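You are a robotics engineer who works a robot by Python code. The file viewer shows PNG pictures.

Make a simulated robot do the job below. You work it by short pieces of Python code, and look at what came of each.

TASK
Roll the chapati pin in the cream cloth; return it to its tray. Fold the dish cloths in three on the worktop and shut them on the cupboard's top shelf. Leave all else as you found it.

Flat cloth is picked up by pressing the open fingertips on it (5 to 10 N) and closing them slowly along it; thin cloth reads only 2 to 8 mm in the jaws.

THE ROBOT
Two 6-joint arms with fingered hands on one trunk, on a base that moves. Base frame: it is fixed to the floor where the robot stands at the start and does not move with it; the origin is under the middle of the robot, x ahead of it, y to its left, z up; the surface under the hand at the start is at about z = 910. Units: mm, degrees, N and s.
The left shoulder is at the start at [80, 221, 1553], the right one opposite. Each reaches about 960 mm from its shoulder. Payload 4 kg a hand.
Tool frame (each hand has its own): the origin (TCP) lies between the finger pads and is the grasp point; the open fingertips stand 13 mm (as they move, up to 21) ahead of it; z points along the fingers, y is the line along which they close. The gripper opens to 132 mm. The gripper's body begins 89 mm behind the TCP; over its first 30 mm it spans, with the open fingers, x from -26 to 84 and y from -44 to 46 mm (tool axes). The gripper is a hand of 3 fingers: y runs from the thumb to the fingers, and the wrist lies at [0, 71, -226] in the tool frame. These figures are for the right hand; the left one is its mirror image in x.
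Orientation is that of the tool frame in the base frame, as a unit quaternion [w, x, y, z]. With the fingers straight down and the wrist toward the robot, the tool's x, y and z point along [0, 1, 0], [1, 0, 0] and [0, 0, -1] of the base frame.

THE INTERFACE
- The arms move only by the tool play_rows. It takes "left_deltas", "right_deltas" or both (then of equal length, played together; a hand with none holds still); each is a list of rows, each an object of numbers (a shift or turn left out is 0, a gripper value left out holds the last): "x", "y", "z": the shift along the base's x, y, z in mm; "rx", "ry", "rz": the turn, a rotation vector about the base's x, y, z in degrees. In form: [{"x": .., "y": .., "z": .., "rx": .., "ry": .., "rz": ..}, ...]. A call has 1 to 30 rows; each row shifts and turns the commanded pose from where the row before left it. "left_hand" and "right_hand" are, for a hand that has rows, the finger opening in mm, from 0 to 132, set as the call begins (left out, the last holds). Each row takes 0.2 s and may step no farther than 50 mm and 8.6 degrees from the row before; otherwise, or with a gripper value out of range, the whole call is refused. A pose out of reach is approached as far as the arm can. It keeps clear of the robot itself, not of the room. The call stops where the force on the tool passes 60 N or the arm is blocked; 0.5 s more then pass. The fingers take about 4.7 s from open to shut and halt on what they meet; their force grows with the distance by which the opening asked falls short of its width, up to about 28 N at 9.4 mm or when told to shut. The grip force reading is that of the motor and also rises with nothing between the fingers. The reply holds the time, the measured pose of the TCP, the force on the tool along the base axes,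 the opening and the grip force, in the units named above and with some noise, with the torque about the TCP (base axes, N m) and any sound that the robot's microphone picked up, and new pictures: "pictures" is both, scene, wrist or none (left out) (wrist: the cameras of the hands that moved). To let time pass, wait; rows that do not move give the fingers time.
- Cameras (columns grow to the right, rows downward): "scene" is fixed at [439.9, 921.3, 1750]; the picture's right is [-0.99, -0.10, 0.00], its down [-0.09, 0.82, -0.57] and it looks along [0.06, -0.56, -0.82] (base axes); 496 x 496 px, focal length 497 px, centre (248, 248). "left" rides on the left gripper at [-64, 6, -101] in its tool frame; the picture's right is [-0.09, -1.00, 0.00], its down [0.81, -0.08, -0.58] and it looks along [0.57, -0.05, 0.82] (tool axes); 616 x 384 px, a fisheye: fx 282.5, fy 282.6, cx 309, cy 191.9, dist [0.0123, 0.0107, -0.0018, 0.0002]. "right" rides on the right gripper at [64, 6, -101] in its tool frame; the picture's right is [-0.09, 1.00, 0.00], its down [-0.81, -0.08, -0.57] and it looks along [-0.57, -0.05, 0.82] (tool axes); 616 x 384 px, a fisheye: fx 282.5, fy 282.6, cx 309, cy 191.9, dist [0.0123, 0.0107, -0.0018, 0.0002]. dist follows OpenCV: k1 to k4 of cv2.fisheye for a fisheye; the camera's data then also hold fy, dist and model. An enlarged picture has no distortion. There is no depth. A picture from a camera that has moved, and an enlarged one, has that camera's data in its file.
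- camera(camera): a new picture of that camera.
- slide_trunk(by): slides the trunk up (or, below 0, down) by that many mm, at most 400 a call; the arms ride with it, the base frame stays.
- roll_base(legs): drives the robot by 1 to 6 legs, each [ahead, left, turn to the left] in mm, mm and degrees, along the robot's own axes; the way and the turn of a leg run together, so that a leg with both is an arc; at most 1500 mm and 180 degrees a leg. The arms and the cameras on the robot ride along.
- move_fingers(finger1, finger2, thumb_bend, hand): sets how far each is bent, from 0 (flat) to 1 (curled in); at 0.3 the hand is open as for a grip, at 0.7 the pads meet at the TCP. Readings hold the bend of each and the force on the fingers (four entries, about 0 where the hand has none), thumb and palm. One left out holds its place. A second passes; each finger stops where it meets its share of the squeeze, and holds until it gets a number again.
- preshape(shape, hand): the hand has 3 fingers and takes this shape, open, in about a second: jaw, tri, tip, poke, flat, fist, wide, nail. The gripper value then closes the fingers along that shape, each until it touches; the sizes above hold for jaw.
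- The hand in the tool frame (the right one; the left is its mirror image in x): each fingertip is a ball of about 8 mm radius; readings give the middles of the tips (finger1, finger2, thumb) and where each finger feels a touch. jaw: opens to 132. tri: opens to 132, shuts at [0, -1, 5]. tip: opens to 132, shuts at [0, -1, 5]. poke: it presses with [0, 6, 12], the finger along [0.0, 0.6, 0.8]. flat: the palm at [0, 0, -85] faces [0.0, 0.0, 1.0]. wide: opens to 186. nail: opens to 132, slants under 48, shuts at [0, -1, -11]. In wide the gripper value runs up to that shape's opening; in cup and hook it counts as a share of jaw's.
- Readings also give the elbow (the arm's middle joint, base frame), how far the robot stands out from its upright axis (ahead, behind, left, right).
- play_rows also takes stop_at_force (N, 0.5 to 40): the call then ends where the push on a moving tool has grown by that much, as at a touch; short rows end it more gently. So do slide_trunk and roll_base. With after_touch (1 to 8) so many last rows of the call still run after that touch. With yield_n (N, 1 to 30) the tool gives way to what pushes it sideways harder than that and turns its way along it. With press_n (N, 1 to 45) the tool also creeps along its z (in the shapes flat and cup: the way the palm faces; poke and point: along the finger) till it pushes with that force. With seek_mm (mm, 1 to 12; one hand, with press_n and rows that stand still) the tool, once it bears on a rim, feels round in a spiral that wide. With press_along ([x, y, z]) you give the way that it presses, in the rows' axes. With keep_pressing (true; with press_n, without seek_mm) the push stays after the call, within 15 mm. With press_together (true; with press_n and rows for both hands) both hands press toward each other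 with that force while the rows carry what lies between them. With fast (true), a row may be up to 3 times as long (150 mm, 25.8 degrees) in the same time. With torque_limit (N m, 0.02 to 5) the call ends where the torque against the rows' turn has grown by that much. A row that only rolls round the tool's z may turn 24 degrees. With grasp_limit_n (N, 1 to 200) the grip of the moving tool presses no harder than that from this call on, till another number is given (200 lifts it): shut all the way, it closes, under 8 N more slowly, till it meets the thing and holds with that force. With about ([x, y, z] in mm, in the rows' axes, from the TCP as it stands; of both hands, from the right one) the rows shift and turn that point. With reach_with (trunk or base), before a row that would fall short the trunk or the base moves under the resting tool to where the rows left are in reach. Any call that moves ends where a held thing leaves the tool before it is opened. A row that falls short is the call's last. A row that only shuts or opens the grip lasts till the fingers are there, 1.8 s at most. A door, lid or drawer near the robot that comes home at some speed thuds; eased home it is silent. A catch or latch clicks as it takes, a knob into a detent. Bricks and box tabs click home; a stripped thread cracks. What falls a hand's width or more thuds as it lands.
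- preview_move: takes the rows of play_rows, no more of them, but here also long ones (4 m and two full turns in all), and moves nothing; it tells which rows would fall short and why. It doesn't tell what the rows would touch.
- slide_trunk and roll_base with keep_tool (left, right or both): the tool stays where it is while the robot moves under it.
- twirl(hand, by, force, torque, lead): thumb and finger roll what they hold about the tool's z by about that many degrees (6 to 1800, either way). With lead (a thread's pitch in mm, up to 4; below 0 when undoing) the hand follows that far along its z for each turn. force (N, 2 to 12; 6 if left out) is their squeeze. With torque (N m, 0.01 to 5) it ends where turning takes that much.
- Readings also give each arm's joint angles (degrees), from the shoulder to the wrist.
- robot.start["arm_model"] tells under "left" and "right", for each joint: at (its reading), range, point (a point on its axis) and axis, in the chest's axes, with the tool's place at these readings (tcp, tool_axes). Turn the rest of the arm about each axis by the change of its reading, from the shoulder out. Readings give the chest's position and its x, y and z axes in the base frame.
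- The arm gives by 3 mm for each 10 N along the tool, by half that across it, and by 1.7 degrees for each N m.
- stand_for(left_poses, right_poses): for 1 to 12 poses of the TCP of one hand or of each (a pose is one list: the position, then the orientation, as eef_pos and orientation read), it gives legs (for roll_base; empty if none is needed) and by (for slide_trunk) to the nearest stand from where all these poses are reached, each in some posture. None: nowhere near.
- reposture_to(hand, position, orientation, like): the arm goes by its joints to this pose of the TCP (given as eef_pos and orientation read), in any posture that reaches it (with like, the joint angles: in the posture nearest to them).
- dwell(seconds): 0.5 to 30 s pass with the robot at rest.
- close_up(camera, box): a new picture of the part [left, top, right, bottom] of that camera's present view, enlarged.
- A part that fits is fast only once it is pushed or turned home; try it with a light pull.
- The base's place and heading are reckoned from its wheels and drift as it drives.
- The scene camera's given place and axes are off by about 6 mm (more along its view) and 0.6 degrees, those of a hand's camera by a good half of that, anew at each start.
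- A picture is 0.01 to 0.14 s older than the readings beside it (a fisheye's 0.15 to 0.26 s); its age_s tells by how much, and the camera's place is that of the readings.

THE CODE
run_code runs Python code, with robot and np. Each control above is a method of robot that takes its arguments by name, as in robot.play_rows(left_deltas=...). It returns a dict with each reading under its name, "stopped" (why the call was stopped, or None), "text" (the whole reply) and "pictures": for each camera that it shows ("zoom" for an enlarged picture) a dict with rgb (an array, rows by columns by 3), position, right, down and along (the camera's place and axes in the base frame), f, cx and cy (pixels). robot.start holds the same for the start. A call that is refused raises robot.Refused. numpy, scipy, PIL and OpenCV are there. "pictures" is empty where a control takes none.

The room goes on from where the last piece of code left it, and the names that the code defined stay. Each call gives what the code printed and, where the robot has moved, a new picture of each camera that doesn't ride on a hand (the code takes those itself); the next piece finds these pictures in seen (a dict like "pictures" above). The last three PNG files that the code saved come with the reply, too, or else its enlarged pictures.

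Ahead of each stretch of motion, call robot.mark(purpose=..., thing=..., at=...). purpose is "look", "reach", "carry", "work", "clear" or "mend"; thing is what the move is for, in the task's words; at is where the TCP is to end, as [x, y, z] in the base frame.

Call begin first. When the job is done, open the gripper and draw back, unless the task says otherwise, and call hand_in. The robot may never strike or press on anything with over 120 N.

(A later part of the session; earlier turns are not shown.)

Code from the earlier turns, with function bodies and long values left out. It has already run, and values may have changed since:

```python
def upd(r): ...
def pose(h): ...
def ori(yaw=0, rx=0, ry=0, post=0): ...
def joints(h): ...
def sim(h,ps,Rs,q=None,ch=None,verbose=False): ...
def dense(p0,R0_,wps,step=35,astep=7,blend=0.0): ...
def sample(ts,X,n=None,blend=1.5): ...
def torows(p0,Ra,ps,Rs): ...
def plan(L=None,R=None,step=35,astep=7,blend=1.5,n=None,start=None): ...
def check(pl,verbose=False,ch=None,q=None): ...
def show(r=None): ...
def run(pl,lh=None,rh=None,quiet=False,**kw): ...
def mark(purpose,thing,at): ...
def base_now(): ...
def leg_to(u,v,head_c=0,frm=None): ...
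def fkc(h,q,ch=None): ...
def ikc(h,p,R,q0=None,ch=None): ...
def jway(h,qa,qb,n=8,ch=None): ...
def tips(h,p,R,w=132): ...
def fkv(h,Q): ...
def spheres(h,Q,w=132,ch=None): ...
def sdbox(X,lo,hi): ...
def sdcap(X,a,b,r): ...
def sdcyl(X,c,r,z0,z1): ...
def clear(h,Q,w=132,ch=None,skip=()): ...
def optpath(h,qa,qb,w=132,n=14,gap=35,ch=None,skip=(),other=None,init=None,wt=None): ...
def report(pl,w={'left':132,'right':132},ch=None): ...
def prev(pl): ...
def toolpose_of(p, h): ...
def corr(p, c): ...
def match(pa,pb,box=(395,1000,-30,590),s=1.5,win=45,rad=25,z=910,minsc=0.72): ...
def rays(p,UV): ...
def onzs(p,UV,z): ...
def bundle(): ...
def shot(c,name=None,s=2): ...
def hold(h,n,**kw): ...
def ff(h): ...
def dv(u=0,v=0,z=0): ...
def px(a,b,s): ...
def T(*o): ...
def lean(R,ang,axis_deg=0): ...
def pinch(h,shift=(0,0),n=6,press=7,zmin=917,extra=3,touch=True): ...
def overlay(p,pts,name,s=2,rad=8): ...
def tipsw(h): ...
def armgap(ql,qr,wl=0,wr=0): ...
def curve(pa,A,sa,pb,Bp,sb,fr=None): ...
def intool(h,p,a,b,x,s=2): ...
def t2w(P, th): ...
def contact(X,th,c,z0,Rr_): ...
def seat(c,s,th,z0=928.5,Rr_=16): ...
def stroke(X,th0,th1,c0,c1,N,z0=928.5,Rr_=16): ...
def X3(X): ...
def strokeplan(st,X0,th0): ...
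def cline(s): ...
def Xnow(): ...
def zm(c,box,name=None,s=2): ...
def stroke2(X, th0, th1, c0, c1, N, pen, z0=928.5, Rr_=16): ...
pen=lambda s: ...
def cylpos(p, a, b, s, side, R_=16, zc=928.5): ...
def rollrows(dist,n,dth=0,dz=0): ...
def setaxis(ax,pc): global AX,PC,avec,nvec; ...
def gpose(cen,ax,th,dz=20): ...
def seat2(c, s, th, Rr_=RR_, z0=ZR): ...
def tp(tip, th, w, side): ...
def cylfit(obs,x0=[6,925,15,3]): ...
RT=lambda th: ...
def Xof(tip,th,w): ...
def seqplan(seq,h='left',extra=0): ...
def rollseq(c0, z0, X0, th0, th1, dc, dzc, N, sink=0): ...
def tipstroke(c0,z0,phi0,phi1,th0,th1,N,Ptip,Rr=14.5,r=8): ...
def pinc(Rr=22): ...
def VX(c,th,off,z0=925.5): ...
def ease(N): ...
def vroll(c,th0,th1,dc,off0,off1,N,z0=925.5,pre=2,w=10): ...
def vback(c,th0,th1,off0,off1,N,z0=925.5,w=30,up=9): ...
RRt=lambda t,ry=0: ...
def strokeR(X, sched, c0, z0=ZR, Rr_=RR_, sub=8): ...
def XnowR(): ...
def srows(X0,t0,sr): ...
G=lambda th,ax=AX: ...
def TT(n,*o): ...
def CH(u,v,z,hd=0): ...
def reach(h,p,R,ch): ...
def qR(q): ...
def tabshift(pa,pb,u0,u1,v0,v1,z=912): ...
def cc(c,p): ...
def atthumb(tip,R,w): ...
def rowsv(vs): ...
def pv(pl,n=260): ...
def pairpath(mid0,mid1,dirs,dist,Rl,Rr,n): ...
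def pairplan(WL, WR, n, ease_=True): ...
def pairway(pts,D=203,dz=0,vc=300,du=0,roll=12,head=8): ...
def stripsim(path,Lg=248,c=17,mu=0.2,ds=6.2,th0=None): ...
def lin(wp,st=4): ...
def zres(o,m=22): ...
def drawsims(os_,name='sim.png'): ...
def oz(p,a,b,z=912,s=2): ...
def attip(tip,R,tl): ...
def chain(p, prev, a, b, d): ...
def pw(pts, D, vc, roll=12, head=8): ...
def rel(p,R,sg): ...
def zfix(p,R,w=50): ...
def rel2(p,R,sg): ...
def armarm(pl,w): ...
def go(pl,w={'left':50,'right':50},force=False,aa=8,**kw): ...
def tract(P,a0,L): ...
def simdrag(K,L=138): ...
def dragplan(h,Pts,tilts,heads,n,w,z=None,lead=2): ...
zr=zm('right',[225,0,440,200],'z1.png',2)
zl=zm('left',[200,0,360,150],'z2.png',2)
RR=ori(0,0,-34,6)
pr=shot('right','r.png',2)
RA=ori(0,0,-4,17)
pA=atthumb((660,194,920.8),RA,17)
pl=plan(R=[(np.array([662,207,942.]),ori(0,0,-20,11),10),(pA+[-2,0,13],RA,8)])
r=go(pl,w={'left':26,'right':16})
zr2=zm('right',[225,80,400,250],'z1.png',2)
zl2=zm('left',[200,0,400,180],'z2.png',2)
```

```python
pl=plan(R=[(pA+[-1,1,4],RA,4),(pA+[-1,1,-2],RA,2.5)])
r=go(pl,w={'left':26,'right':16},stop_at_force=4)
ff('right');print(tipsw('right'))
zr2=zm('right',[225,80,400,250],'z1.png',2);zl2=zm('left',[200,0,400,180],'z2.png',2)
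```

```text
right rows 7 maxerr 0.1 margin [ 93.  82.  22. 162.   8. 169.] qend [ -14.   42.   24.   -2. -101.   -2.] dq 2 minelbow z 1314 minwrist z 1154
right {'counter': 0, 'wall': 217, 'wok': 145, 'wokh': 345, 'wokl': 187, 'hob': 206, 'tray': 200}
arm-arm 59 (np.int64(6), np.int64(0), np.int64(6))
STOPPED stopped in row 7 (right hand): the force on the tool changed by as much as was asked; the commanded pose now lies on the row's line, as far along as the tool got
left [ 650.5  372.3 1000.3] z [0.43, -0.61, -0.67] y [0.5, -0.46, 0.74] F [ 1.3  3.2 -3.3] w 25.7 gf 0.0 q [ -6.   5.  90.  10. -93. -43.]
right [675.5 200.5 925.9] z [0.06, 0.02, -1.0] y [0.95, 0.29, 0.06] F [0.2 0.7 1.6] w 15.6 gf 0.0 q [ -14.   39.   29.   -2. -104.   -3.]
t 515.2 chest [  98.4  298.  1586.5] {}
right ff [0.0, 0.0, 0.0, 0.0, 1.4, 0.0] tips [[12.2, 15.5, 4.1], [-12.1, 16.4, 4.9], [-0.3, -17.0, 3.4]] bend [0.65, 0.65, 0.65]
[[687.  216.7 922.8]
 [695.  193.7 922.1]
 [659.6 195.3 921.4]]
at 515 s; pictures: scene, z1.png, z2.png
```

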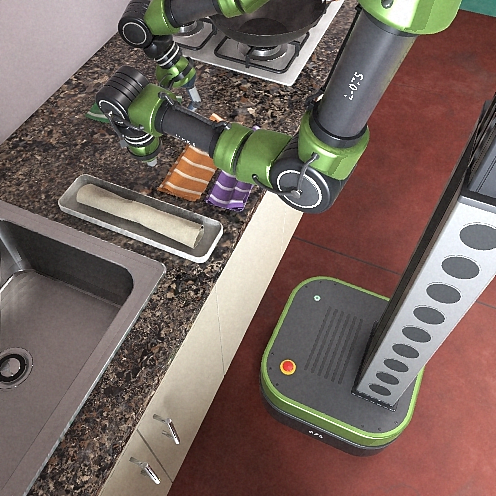

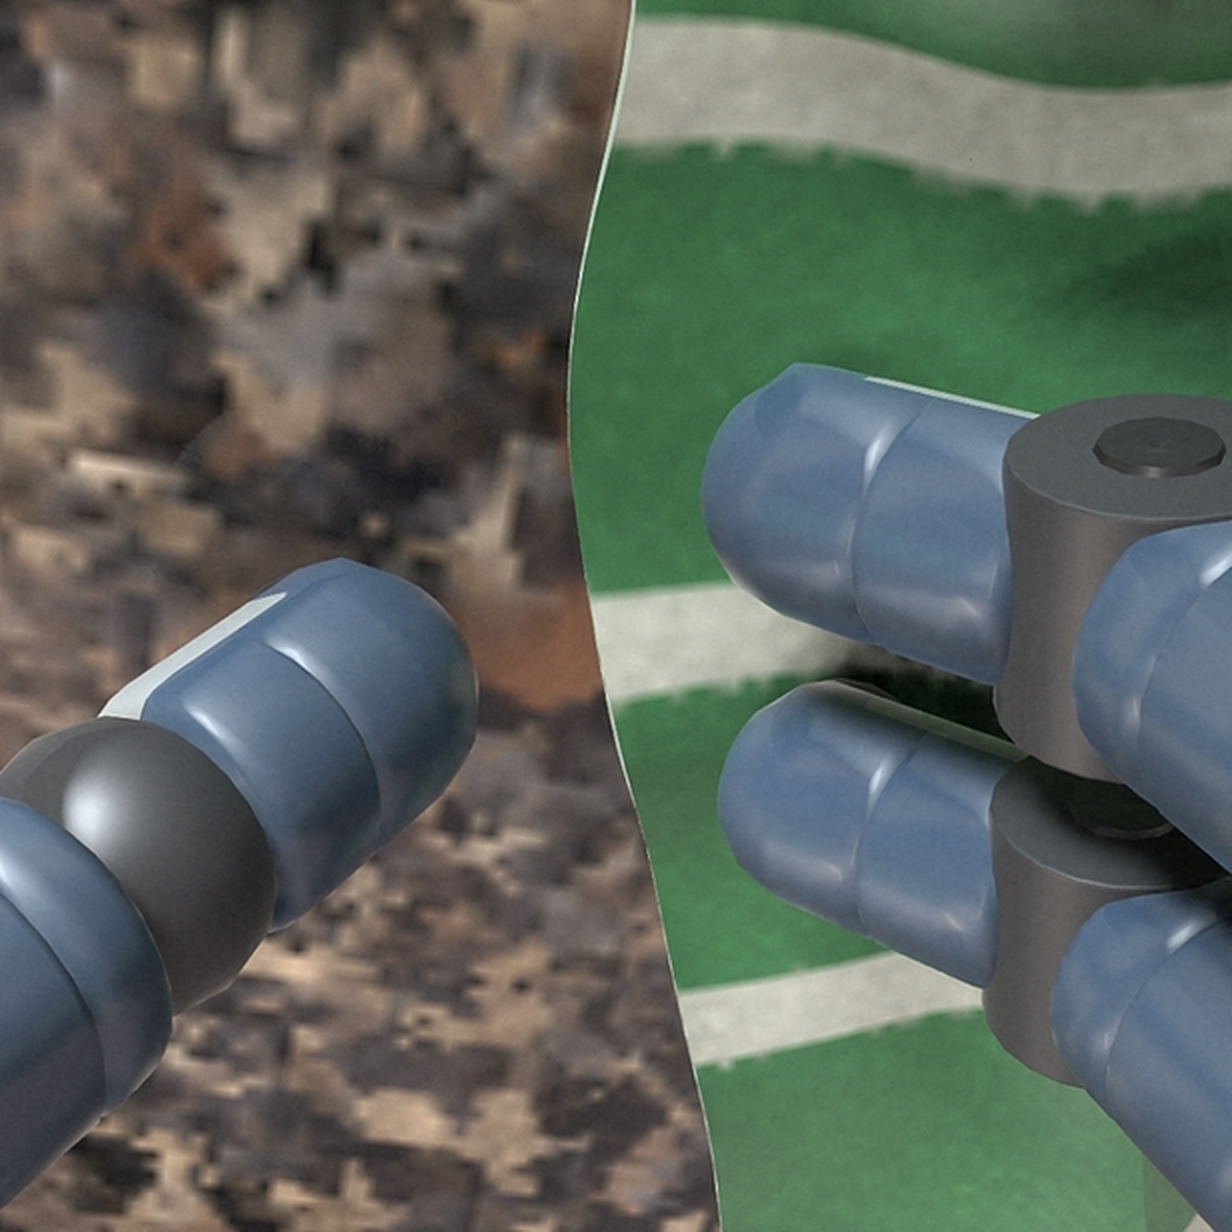

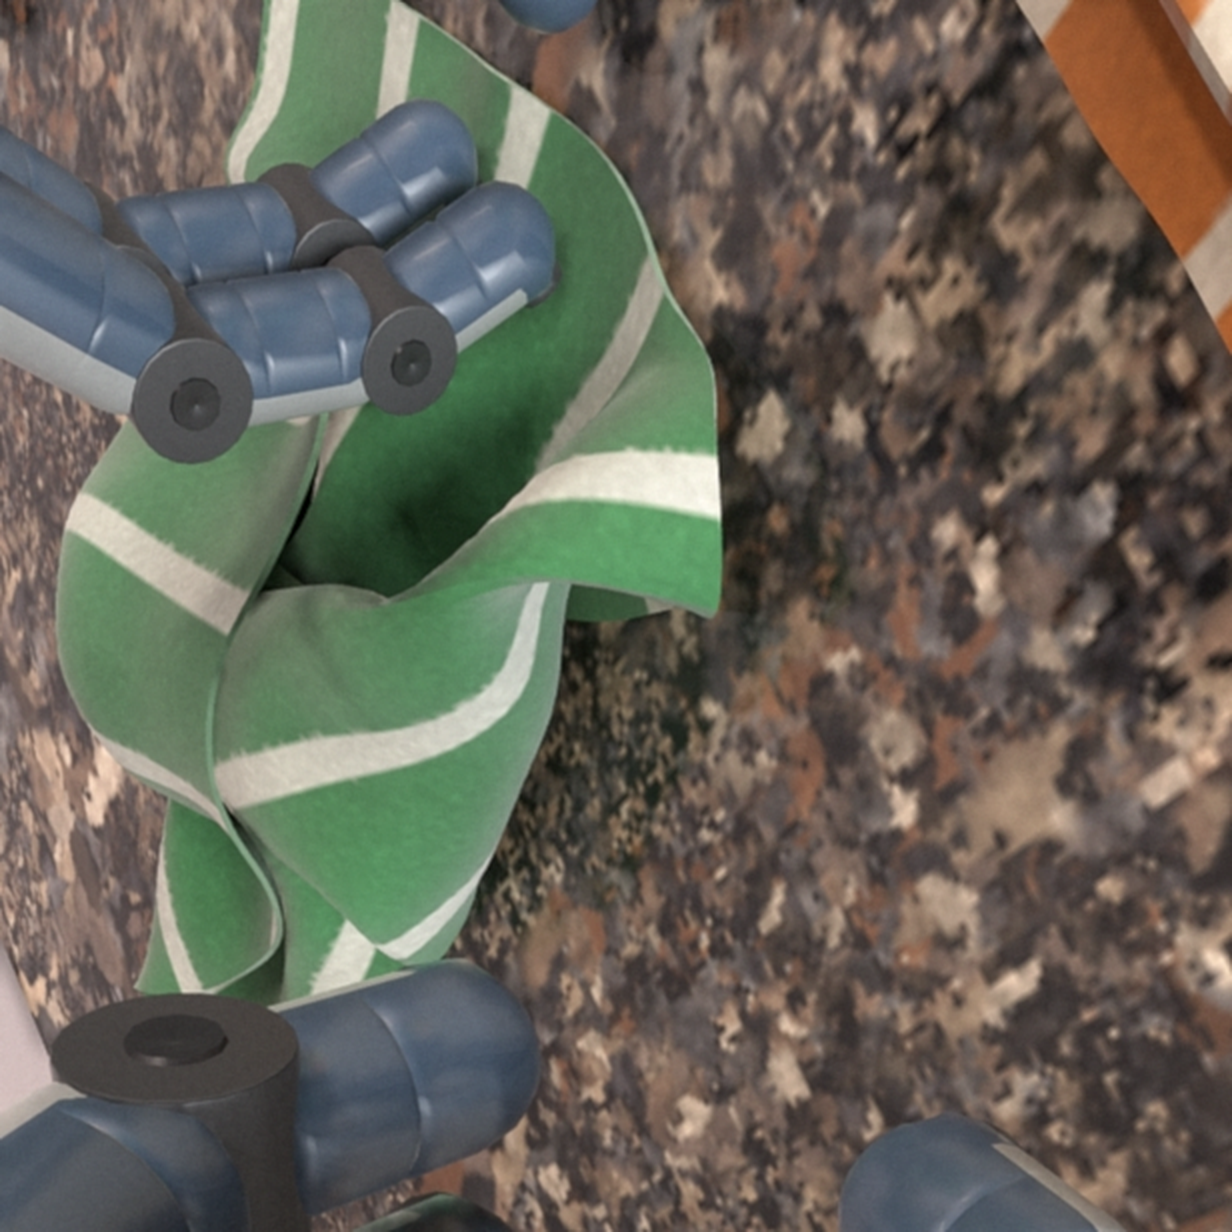

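```python
r=upd(robot.play_rows(right_deltas=[{}]*7,right_hand=0,press_n=5))
show(r);ff('right');print(tipsw('right'))
zr2=zm('right',[225,80,400,250],'z1.png',2);zl2=zm('left',[200,0,400,180],'z2.png',2)
```

```text
left [ 649.7  372.1 1000.5] z [0.43, -0.61, -0.67] y [0.5, -0.46, 0.74] F [ 1.2  3.1 -3.8] w 25.7 gf 0.0 q [ -6.   5.  90.  10. -93. -43.]
right [676.8 201.  923.1] z [0.06, 0.02, -1.0] y [0.95, 0.29, 0.07] F [ 0.6 -0.6  6. ] w 0.0 gf 28.4 q [ -14.   41.   26.   -2. -102.   -2.]
t 517.6 chest [  97.6  297.8 1586.7] {}
right ff [0.1, 0.0, 0.0, 0.0, 0.1, 0.0] tips [[12.1, -3.4, 2.8], [-12.8, -2.1, 3.6], [-0.3, 1.6, 1.5]] bend [0.75, 0.74, 0.7]
[[670.2 211.6 920.1]
 [678.8 188.2 919.4]
 [678.5 201.2 921.7]]
at 518 s; pictures: scene, z1.png, z2.png
```

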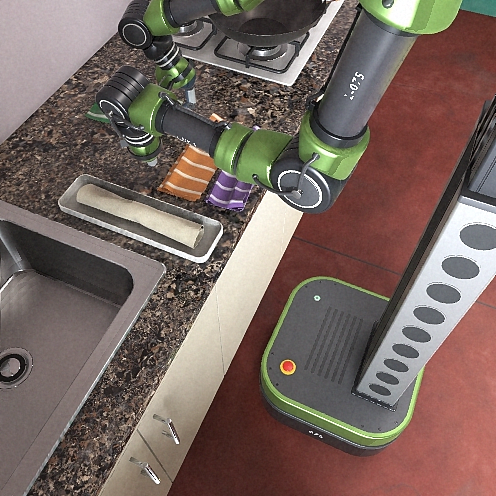

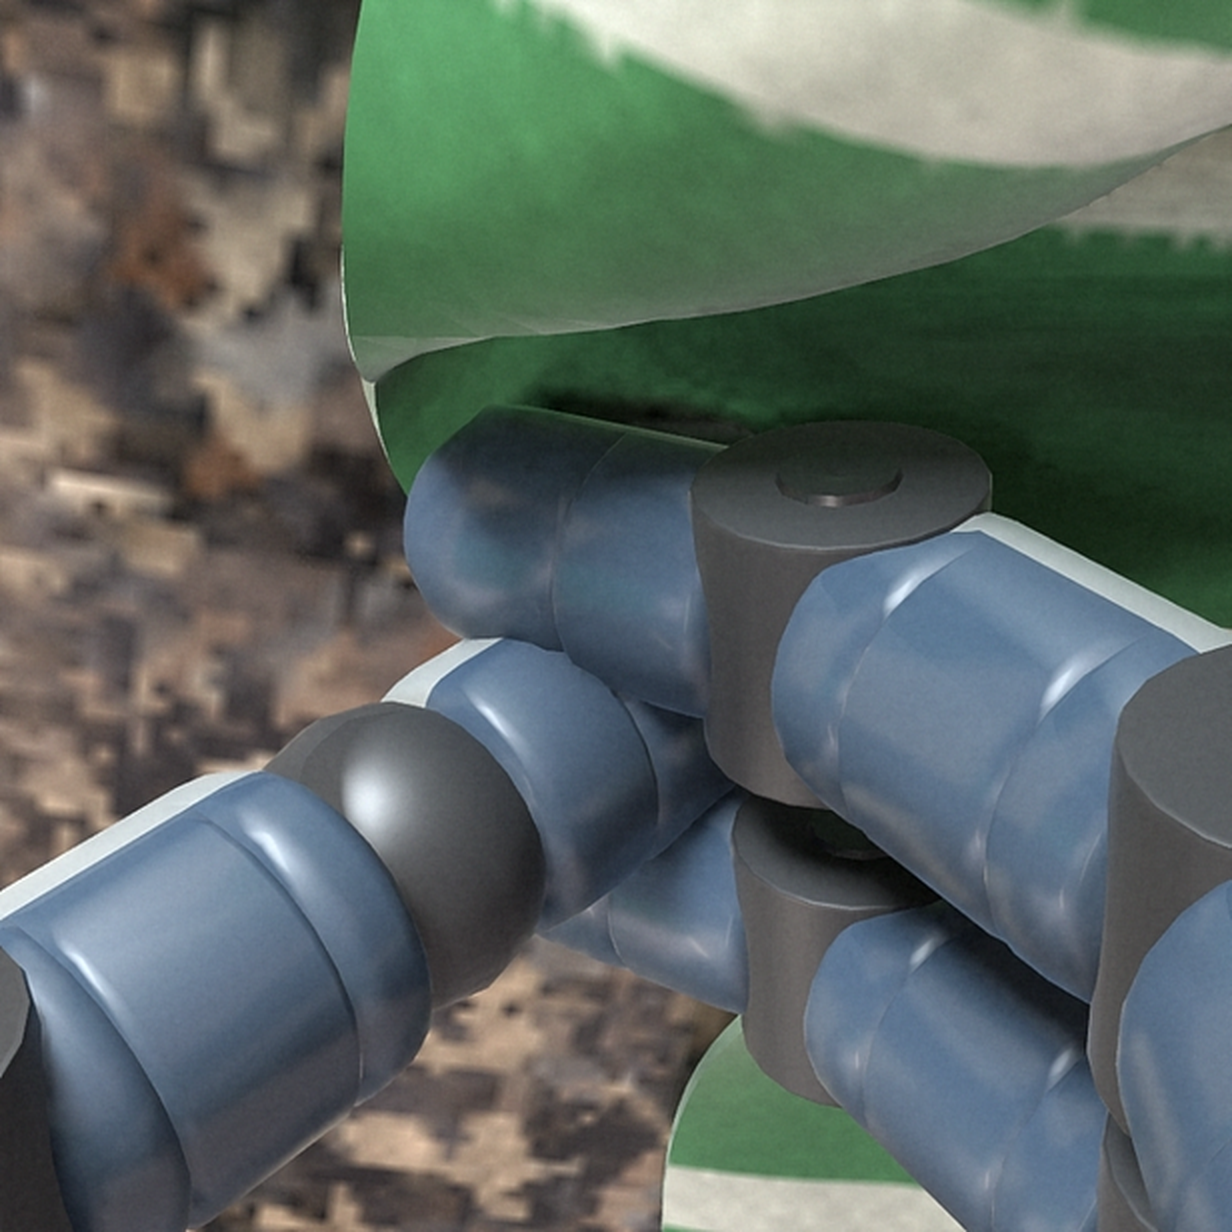

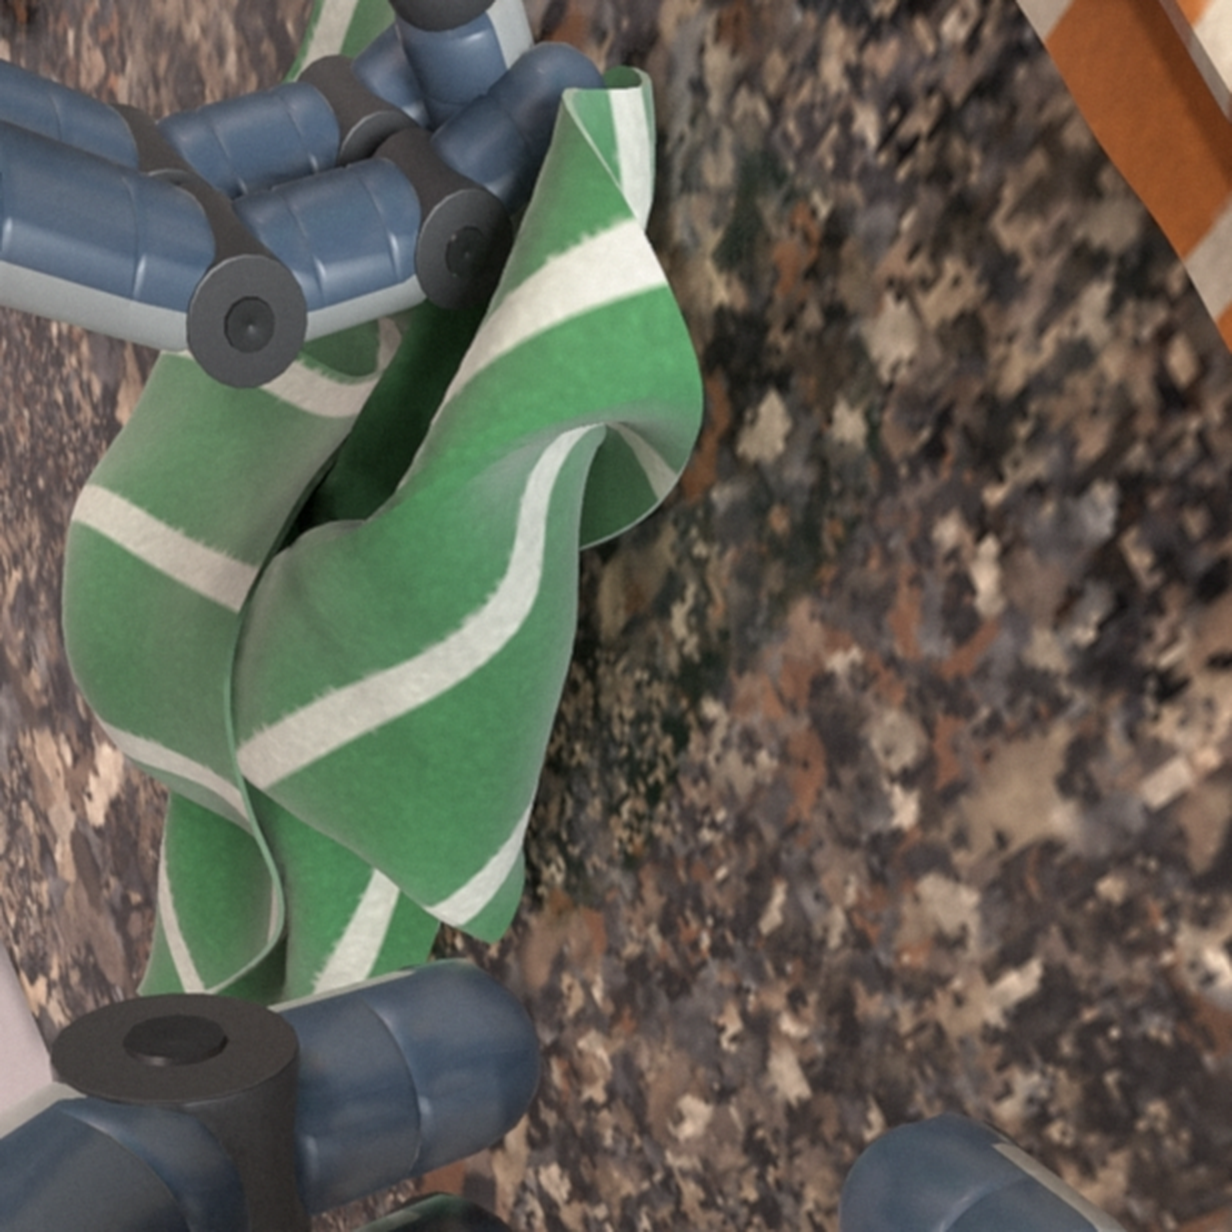

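```python
p,R=pose('right')
tgt=np.array([672,195,1015.])
mark('work','green dish cloth: lift the near edge',tgt)
pl=plan(R=[(p+[-3,0,16],ori(-2,0,-11,17),12),(np.array([673,198,975.]),ori(-8,0,-30,18),22),(tgt,ori(-12,0,-44,18),22)])
r=go(pl,w={'left':26,'right':0})
pr=shot('right','r.png',2);zl2=zm('left',[150,0,400,200],'z2.png',2);ps=zm('scene',[70,40,210,170],'z1.png',2)
```

```text
right rows 8 maxerr 0.2 margin [ 93.  70.  30. 156.   7. 170.] qend [-10.   4.  94.   8. -94.   2.] dq 16 minelbow z 1215 minwrist z 1158
right {'counter': 3, 'wall': 223, 'wok': 116, 'wokh': 294, 'wokl': 188, 'hob': 203, 'tray': 201}
arm-arm 59 (np.int64(0), np.int64(0), np.int64(6))
left [ 650.3  372.  1000.4] z [0.43, -0.61, -0.67] y [0.5, -0.46, 0.74] F [ 1.2  3.  -3.4] w 25.7 gf 0.2 q [ -6.   5.  89.  10. -93. -43.]
right [ 670.5  194.1 1014.1] z [0.66, 0.21, -0.72] y [0.73, 0.02, 0.68] F [ 0.9 -2.  -3.4] w 0.0 gf 28.4 q [-10.   3.  95.   8. -94.   2.]
t 519.7 chest [  97.3  297.6 1586.6] {}
at 523 s; pictures: scene, r.png, z2.png, z1.png
```

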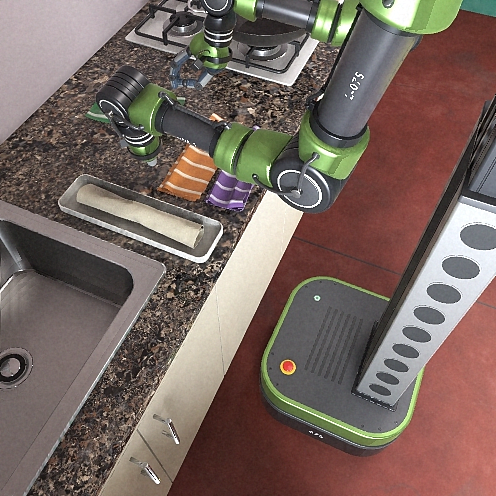

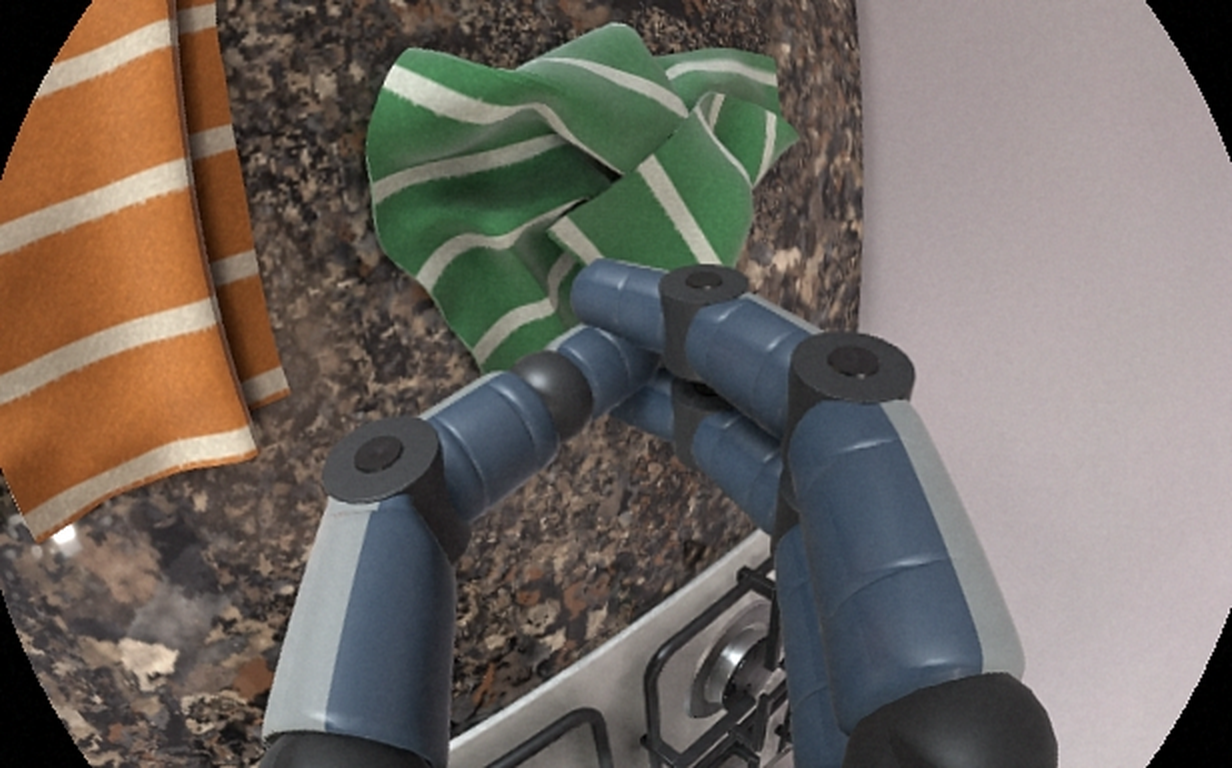

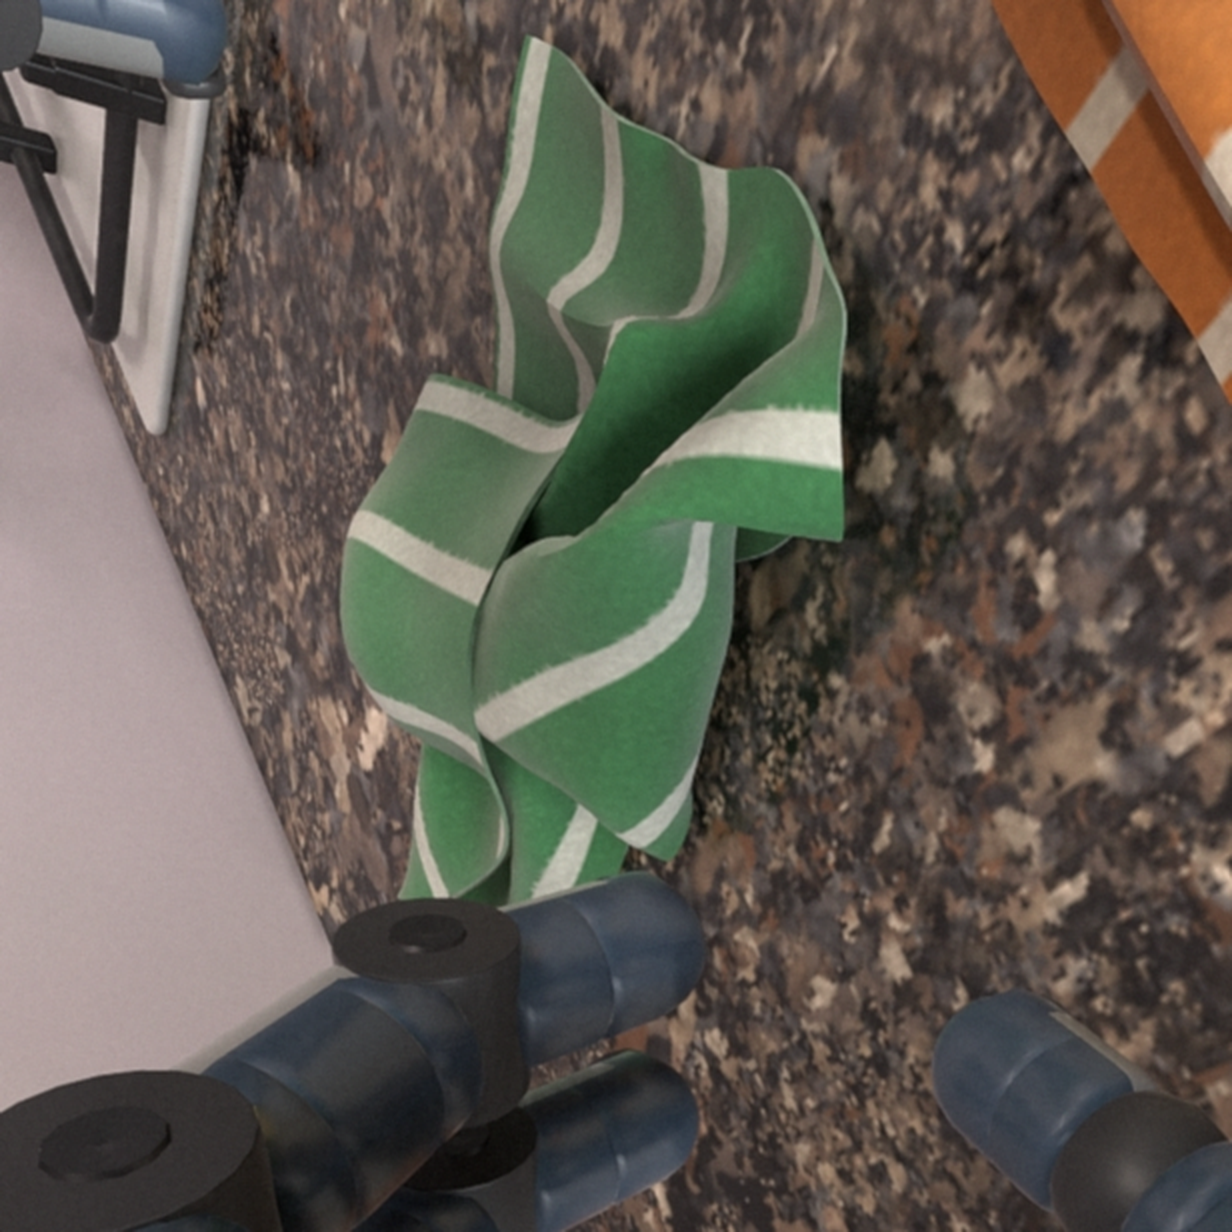

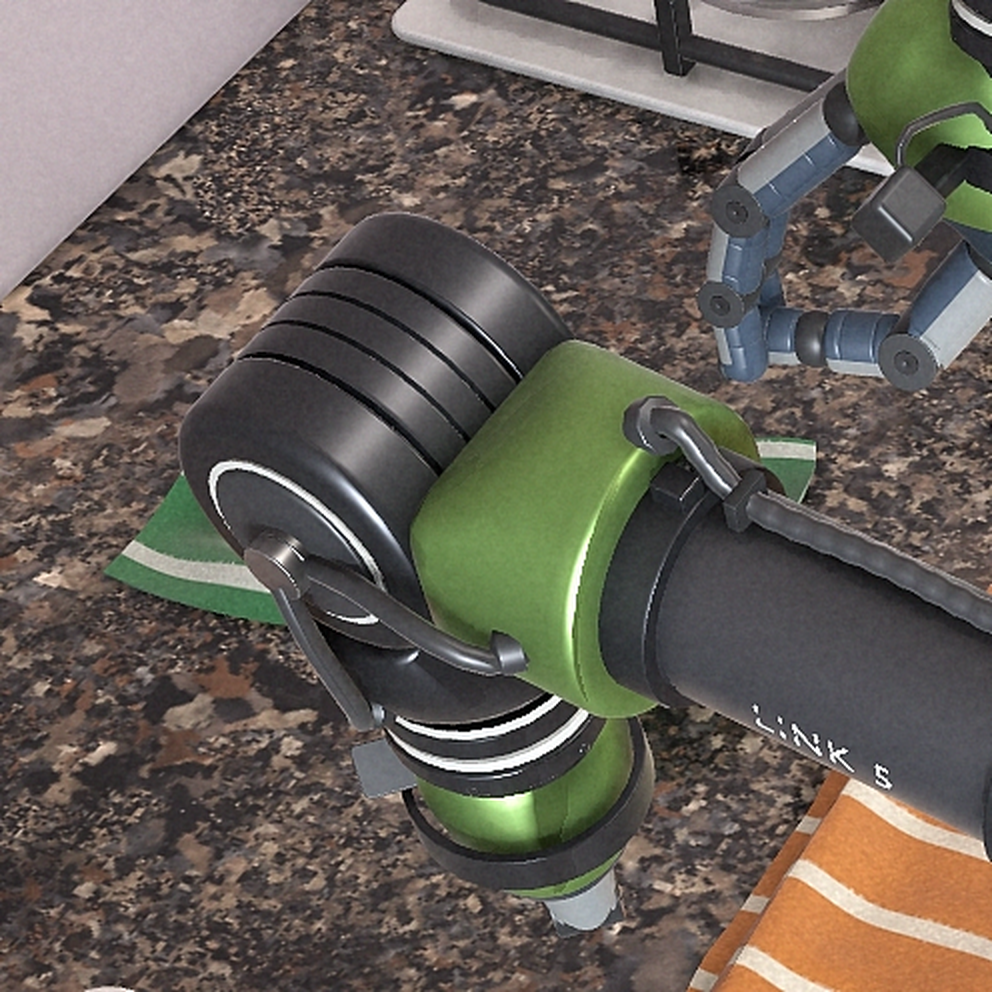

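```python
zr2=zm('right',[170,0,410,210],'z1.png',2)
print('H',oz(ps,816,440,914),oz(zl2,530,37,914),oz(zl2,530,37,922))
TT('H',(ps,816,440,2),(zl2,530,37,2))
TT('S6',(pr,480,358,2),(zl2,607,110,2))
TT('S5',(pr,423,283,2),(zl2,713,168,2))
TT('S4',(pr,373,190,2),(zl2,820,240,2))
TT('S3',(pr,388,77,2),(zl2,840,438,2))
TT('peak',(pr,408,48,2),(zl2,842,540,2))
TT('F',(pr,549,229,2),(zl2,583,412,2))
TT('S6top',(pr,645,160,2),(zl2,486,587,2))
```

```text
H [695. 125. 914.] [694. 129. 914.] [688. 142. 922.]
H [701.8 114.8 904.8] [0.1 0.1]
S6 [682.8 165.2 916.8] [0.7 0.7]
S5 [666.6 197.9 915.5] [0.2 0.2]
S4 [652.2 232.4 918.5] [0.8 0.8]
S3 [659.3 267.3 927.1] [0. 0.]
peak [669.5 277.9 923.2] [1. 1.]
F [714.2 209.2 926.9] [0.1 0.1]
S6top [743.4 231.8 948.8] [0.5 0.5]
at 525 s; pictures: z1.png
```

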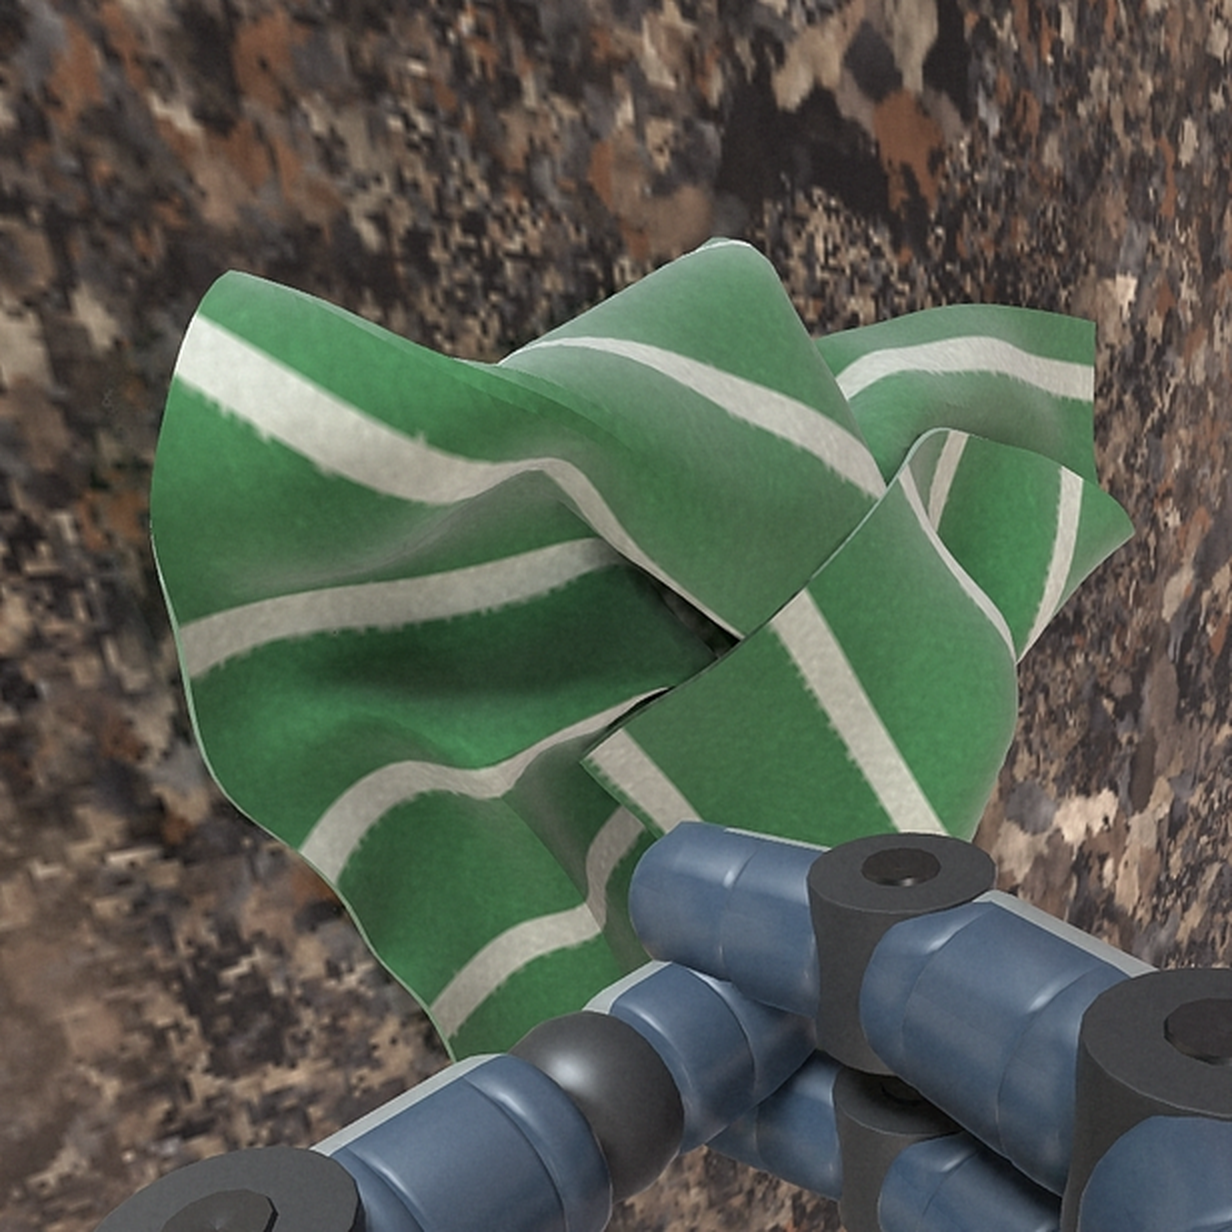

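```python
RLp=ori(0,0,-2.5,-4)
pLp=atthumb((639,250,921.3),RLp,21);print(pLp,reach('left',pLp,RLp,CH(97,298,1586.6)))
mark('mend','green dish cloth, near edge',pLp)
pl=plan(L=[(np.array([652,310,975.]),ori(4,0,-26,-28),25),(pLp+[0,6,28],ori(0,0,-6,-8),18),(pLp+[0,0,19],RLp,8)],
        R=[(np.array([655,130,1005.]),ori(-10,0,-44,30),16),(np.array([652,100,1000.]),ori(-10,0,-44,35),10)],astep=8)
check(pl);report(pl,{'left':21,'right':24})
```

```text
[658.3 248.7 926. ] []
left rows 11 maxerr 15.9 margin [ 80.  70.   2. 150.   7. 132.] qend [ -26.   39.   35.   14. -108.   23.] dq 31 minelbow z 1218 minwrist z 1184
right rows 11 maxerr 0.1 margin [ 97.  68.  52. 156.  18. 139.] qend [  7.   3.  93.   8. -97. -33.] dq 5 minelbow z 1213 minwrist z 1211
left {'counter': 27, 'wall': 239, 'wok': 159, 'wokh': 412, 'wokl': 223, 'hob': 231, 'tray': 74}
right {'counter': 64, 'wall': 319, 'wok': 2, 'wokh': 226, 'wokl': 134, 'hob': 105, 'tray': 263}
arm-arm 48 (np.int64(8), np.int64(6), np.int64(3))
at 525 s; pictures: none, as the robot has not moved
```

```python
RA=ori(0,0,-2.5,16)
pA=atthumb((692.5,145.5,921.5),RA,17);print(pA)
for dz in(0,-20,-30,-40,-50): print(dz,reach('right',pA,RA,CH(97.3,297.6,1586.6+dz)),reach('right',pA+[0,0,15],RA,CH(97.3,297.6,1586.6+dz)))
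```

```text
[709.1 150.3 926.2]
0 [] []
-20 [] [array([  -9.,   49.,   15.,   -5., -102.,   -7.])]
-30 [] [array([  -9.,   44.,   27.,   -5., -108.,   -7.])]
-40 [array([  -9.,   46.,   22.,   -5., -106.,   -7.])] [array([  -9.,   42.,   32.,   -5., -112.,   -7.])]
-50 [array([  -9.,   43.,   30.,   -5., -110.,   -7.])] [array([  -9.,   41.,   36.,   -5., -115.,   -8.])]
at 525 s; pictures: none, as the robot has not moved
```

```python
mark('mend','green dish cloth, flat corner',pA)
r=upd(robot.slide_trunk(by=-40))
pl=plan(R=[(np.array([694,162,958.]),ori(-4,0,-20,17),14),(pA+[0,0,14],RA,9)])
r=go(pl,w={'left':26,'right':17},rh=17)
print(tipsw('right'))
zr2=zm('right',[225,80,400,250],'z1.png',2);zl2=zm('left',[150,0,400,200],'z2.png',2)
```

```text
right rows 8 maxerr 1.3 margin [ 97.  71.  29. 157.   0. 165.] qend [  -9.   43.   31.   -5. -111.   -7.] dq 14 minelbow z 1177 minwrist z 1169
right {'counter': 16, 'wall': 178, 'wok': 98, 'wokh': 275, 'wokl': 136, 'hob': 166, 'tray': 240}
arm-arm 116 (np.int64(0), np.int64(3), np.int64(6))
left [649.7 371.6 960.9] z [0.43, -0.61, -0.67] y [0.5, -0.46, 0.74] F [ 1.3  3.2 -3.5] w 25.7 gf 0.1 q [ -6.   5.  90.  10. -93. -42.]
right [710.4 149.8 939.1] z [0.04, 0.02, -1.0] y [0.96, 0.27, 0.04] F [0.3 0.2 0.1] w 16.3 gf 0.0 q [  -9.   42.   34.   -5. -112.   -8.]
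t 529.2 chest [  98.1  297.5 1547. ] {}
[[723.5 165.9 934.2]
 [728.9 143.2 933.7]
 [694.2 144.9 934.4]]
at 529 s; pictures: scene, z1.png, z2.png
```

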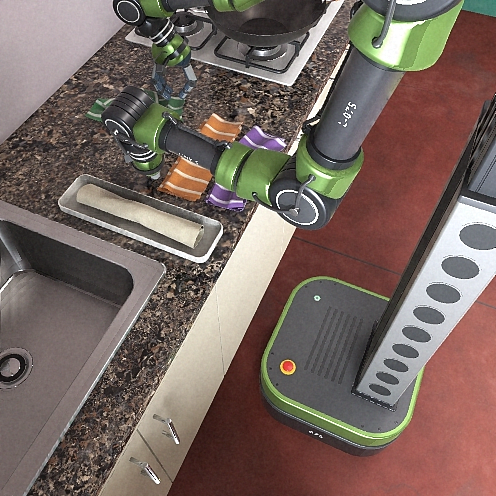

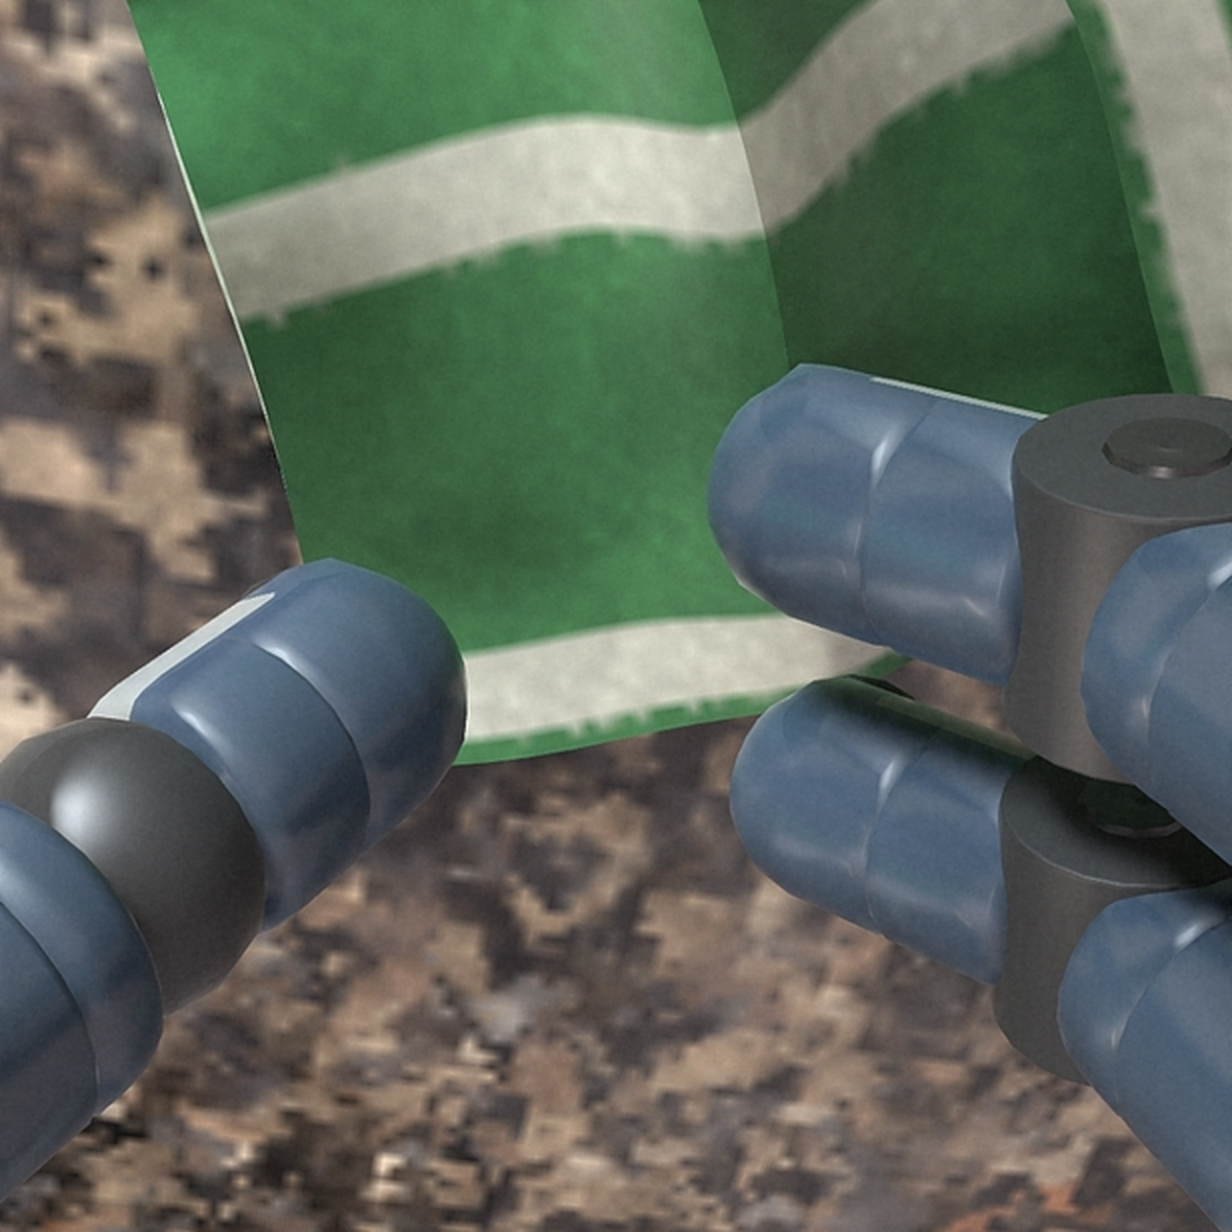

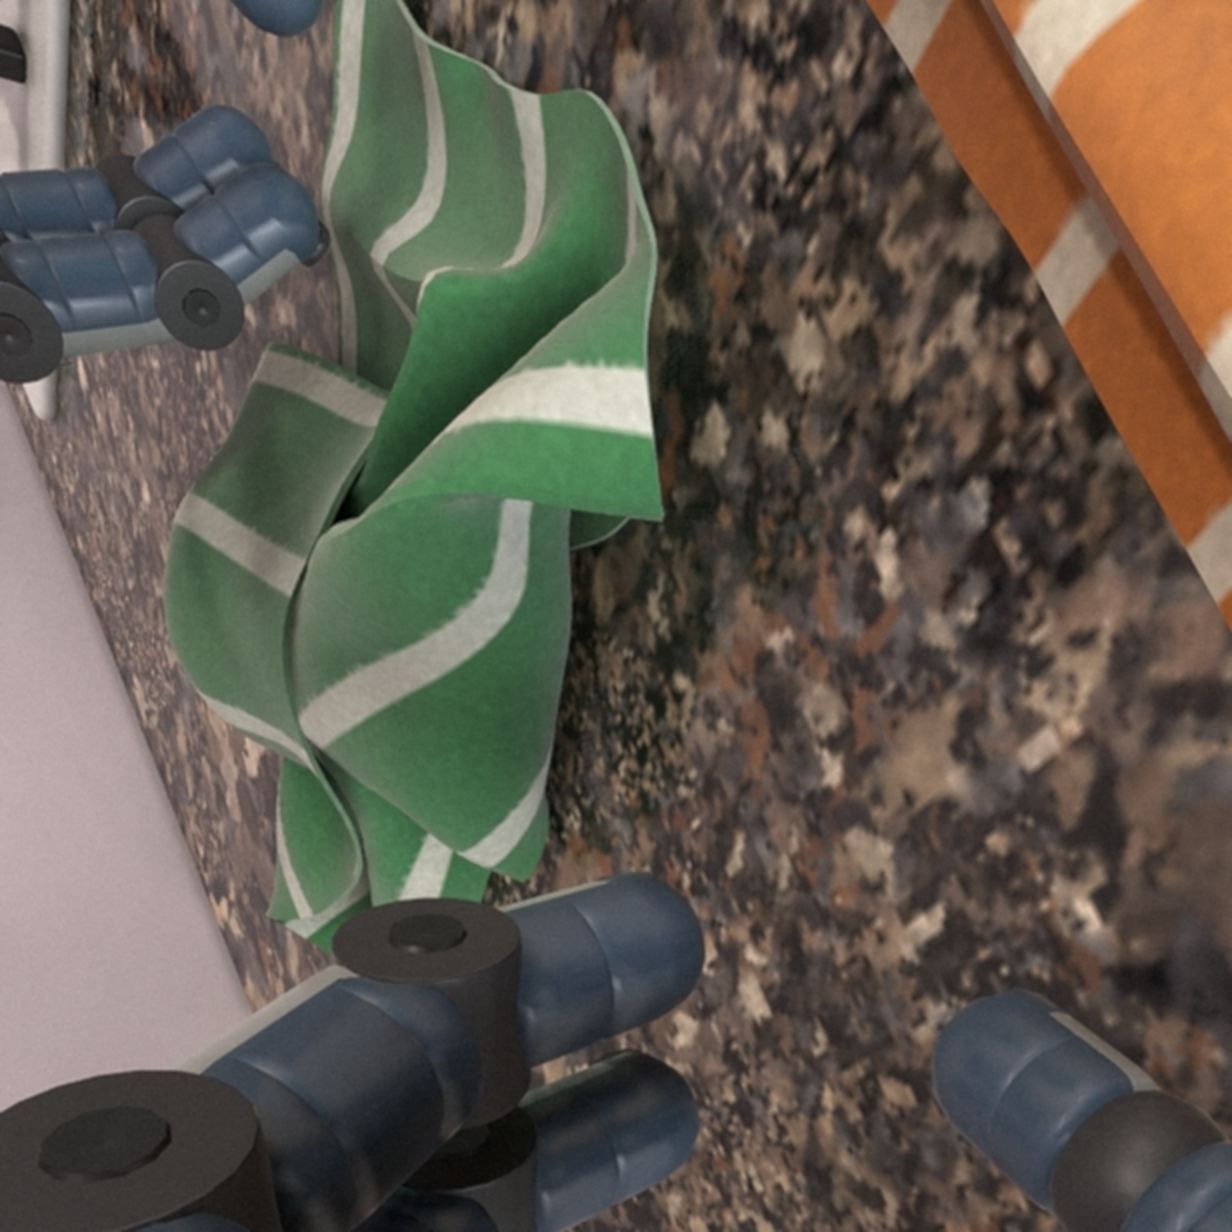

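```python
for n,(a,b) in dict(S6=(222,268),e1=(270,430),e2=(300,555),s1=(460,764),s2=(620,745),s3=(750,715),s4=(905,660),ridge=(770,250),top=(1150,300)).items():
    print(n,oz(zr2,a,b,914),oz(zr2,a,b,919))
```

```text
S6 [682. 165. 914.] [682. 167. 919.]
e1 [686. 154. 914.] [686. 156. 919.]
e2 [689. 144. 914.] [689. 147. 919.]
s1 [704. 127. 914.] [704. 130. 919.]
s2 [717. 131. 914.] [716. 134. 919.]
s3 [727. 135. 914.] [726. 138. 919.]
s4 [738. 142. 914.] [737. 145. 919.]
ridge [719. 173. 914.] [718. 175. 919.]
top [747. 174. 914.] [745. 176. 919.]
at 529 s; pictures: none, as the robot has not moved
```

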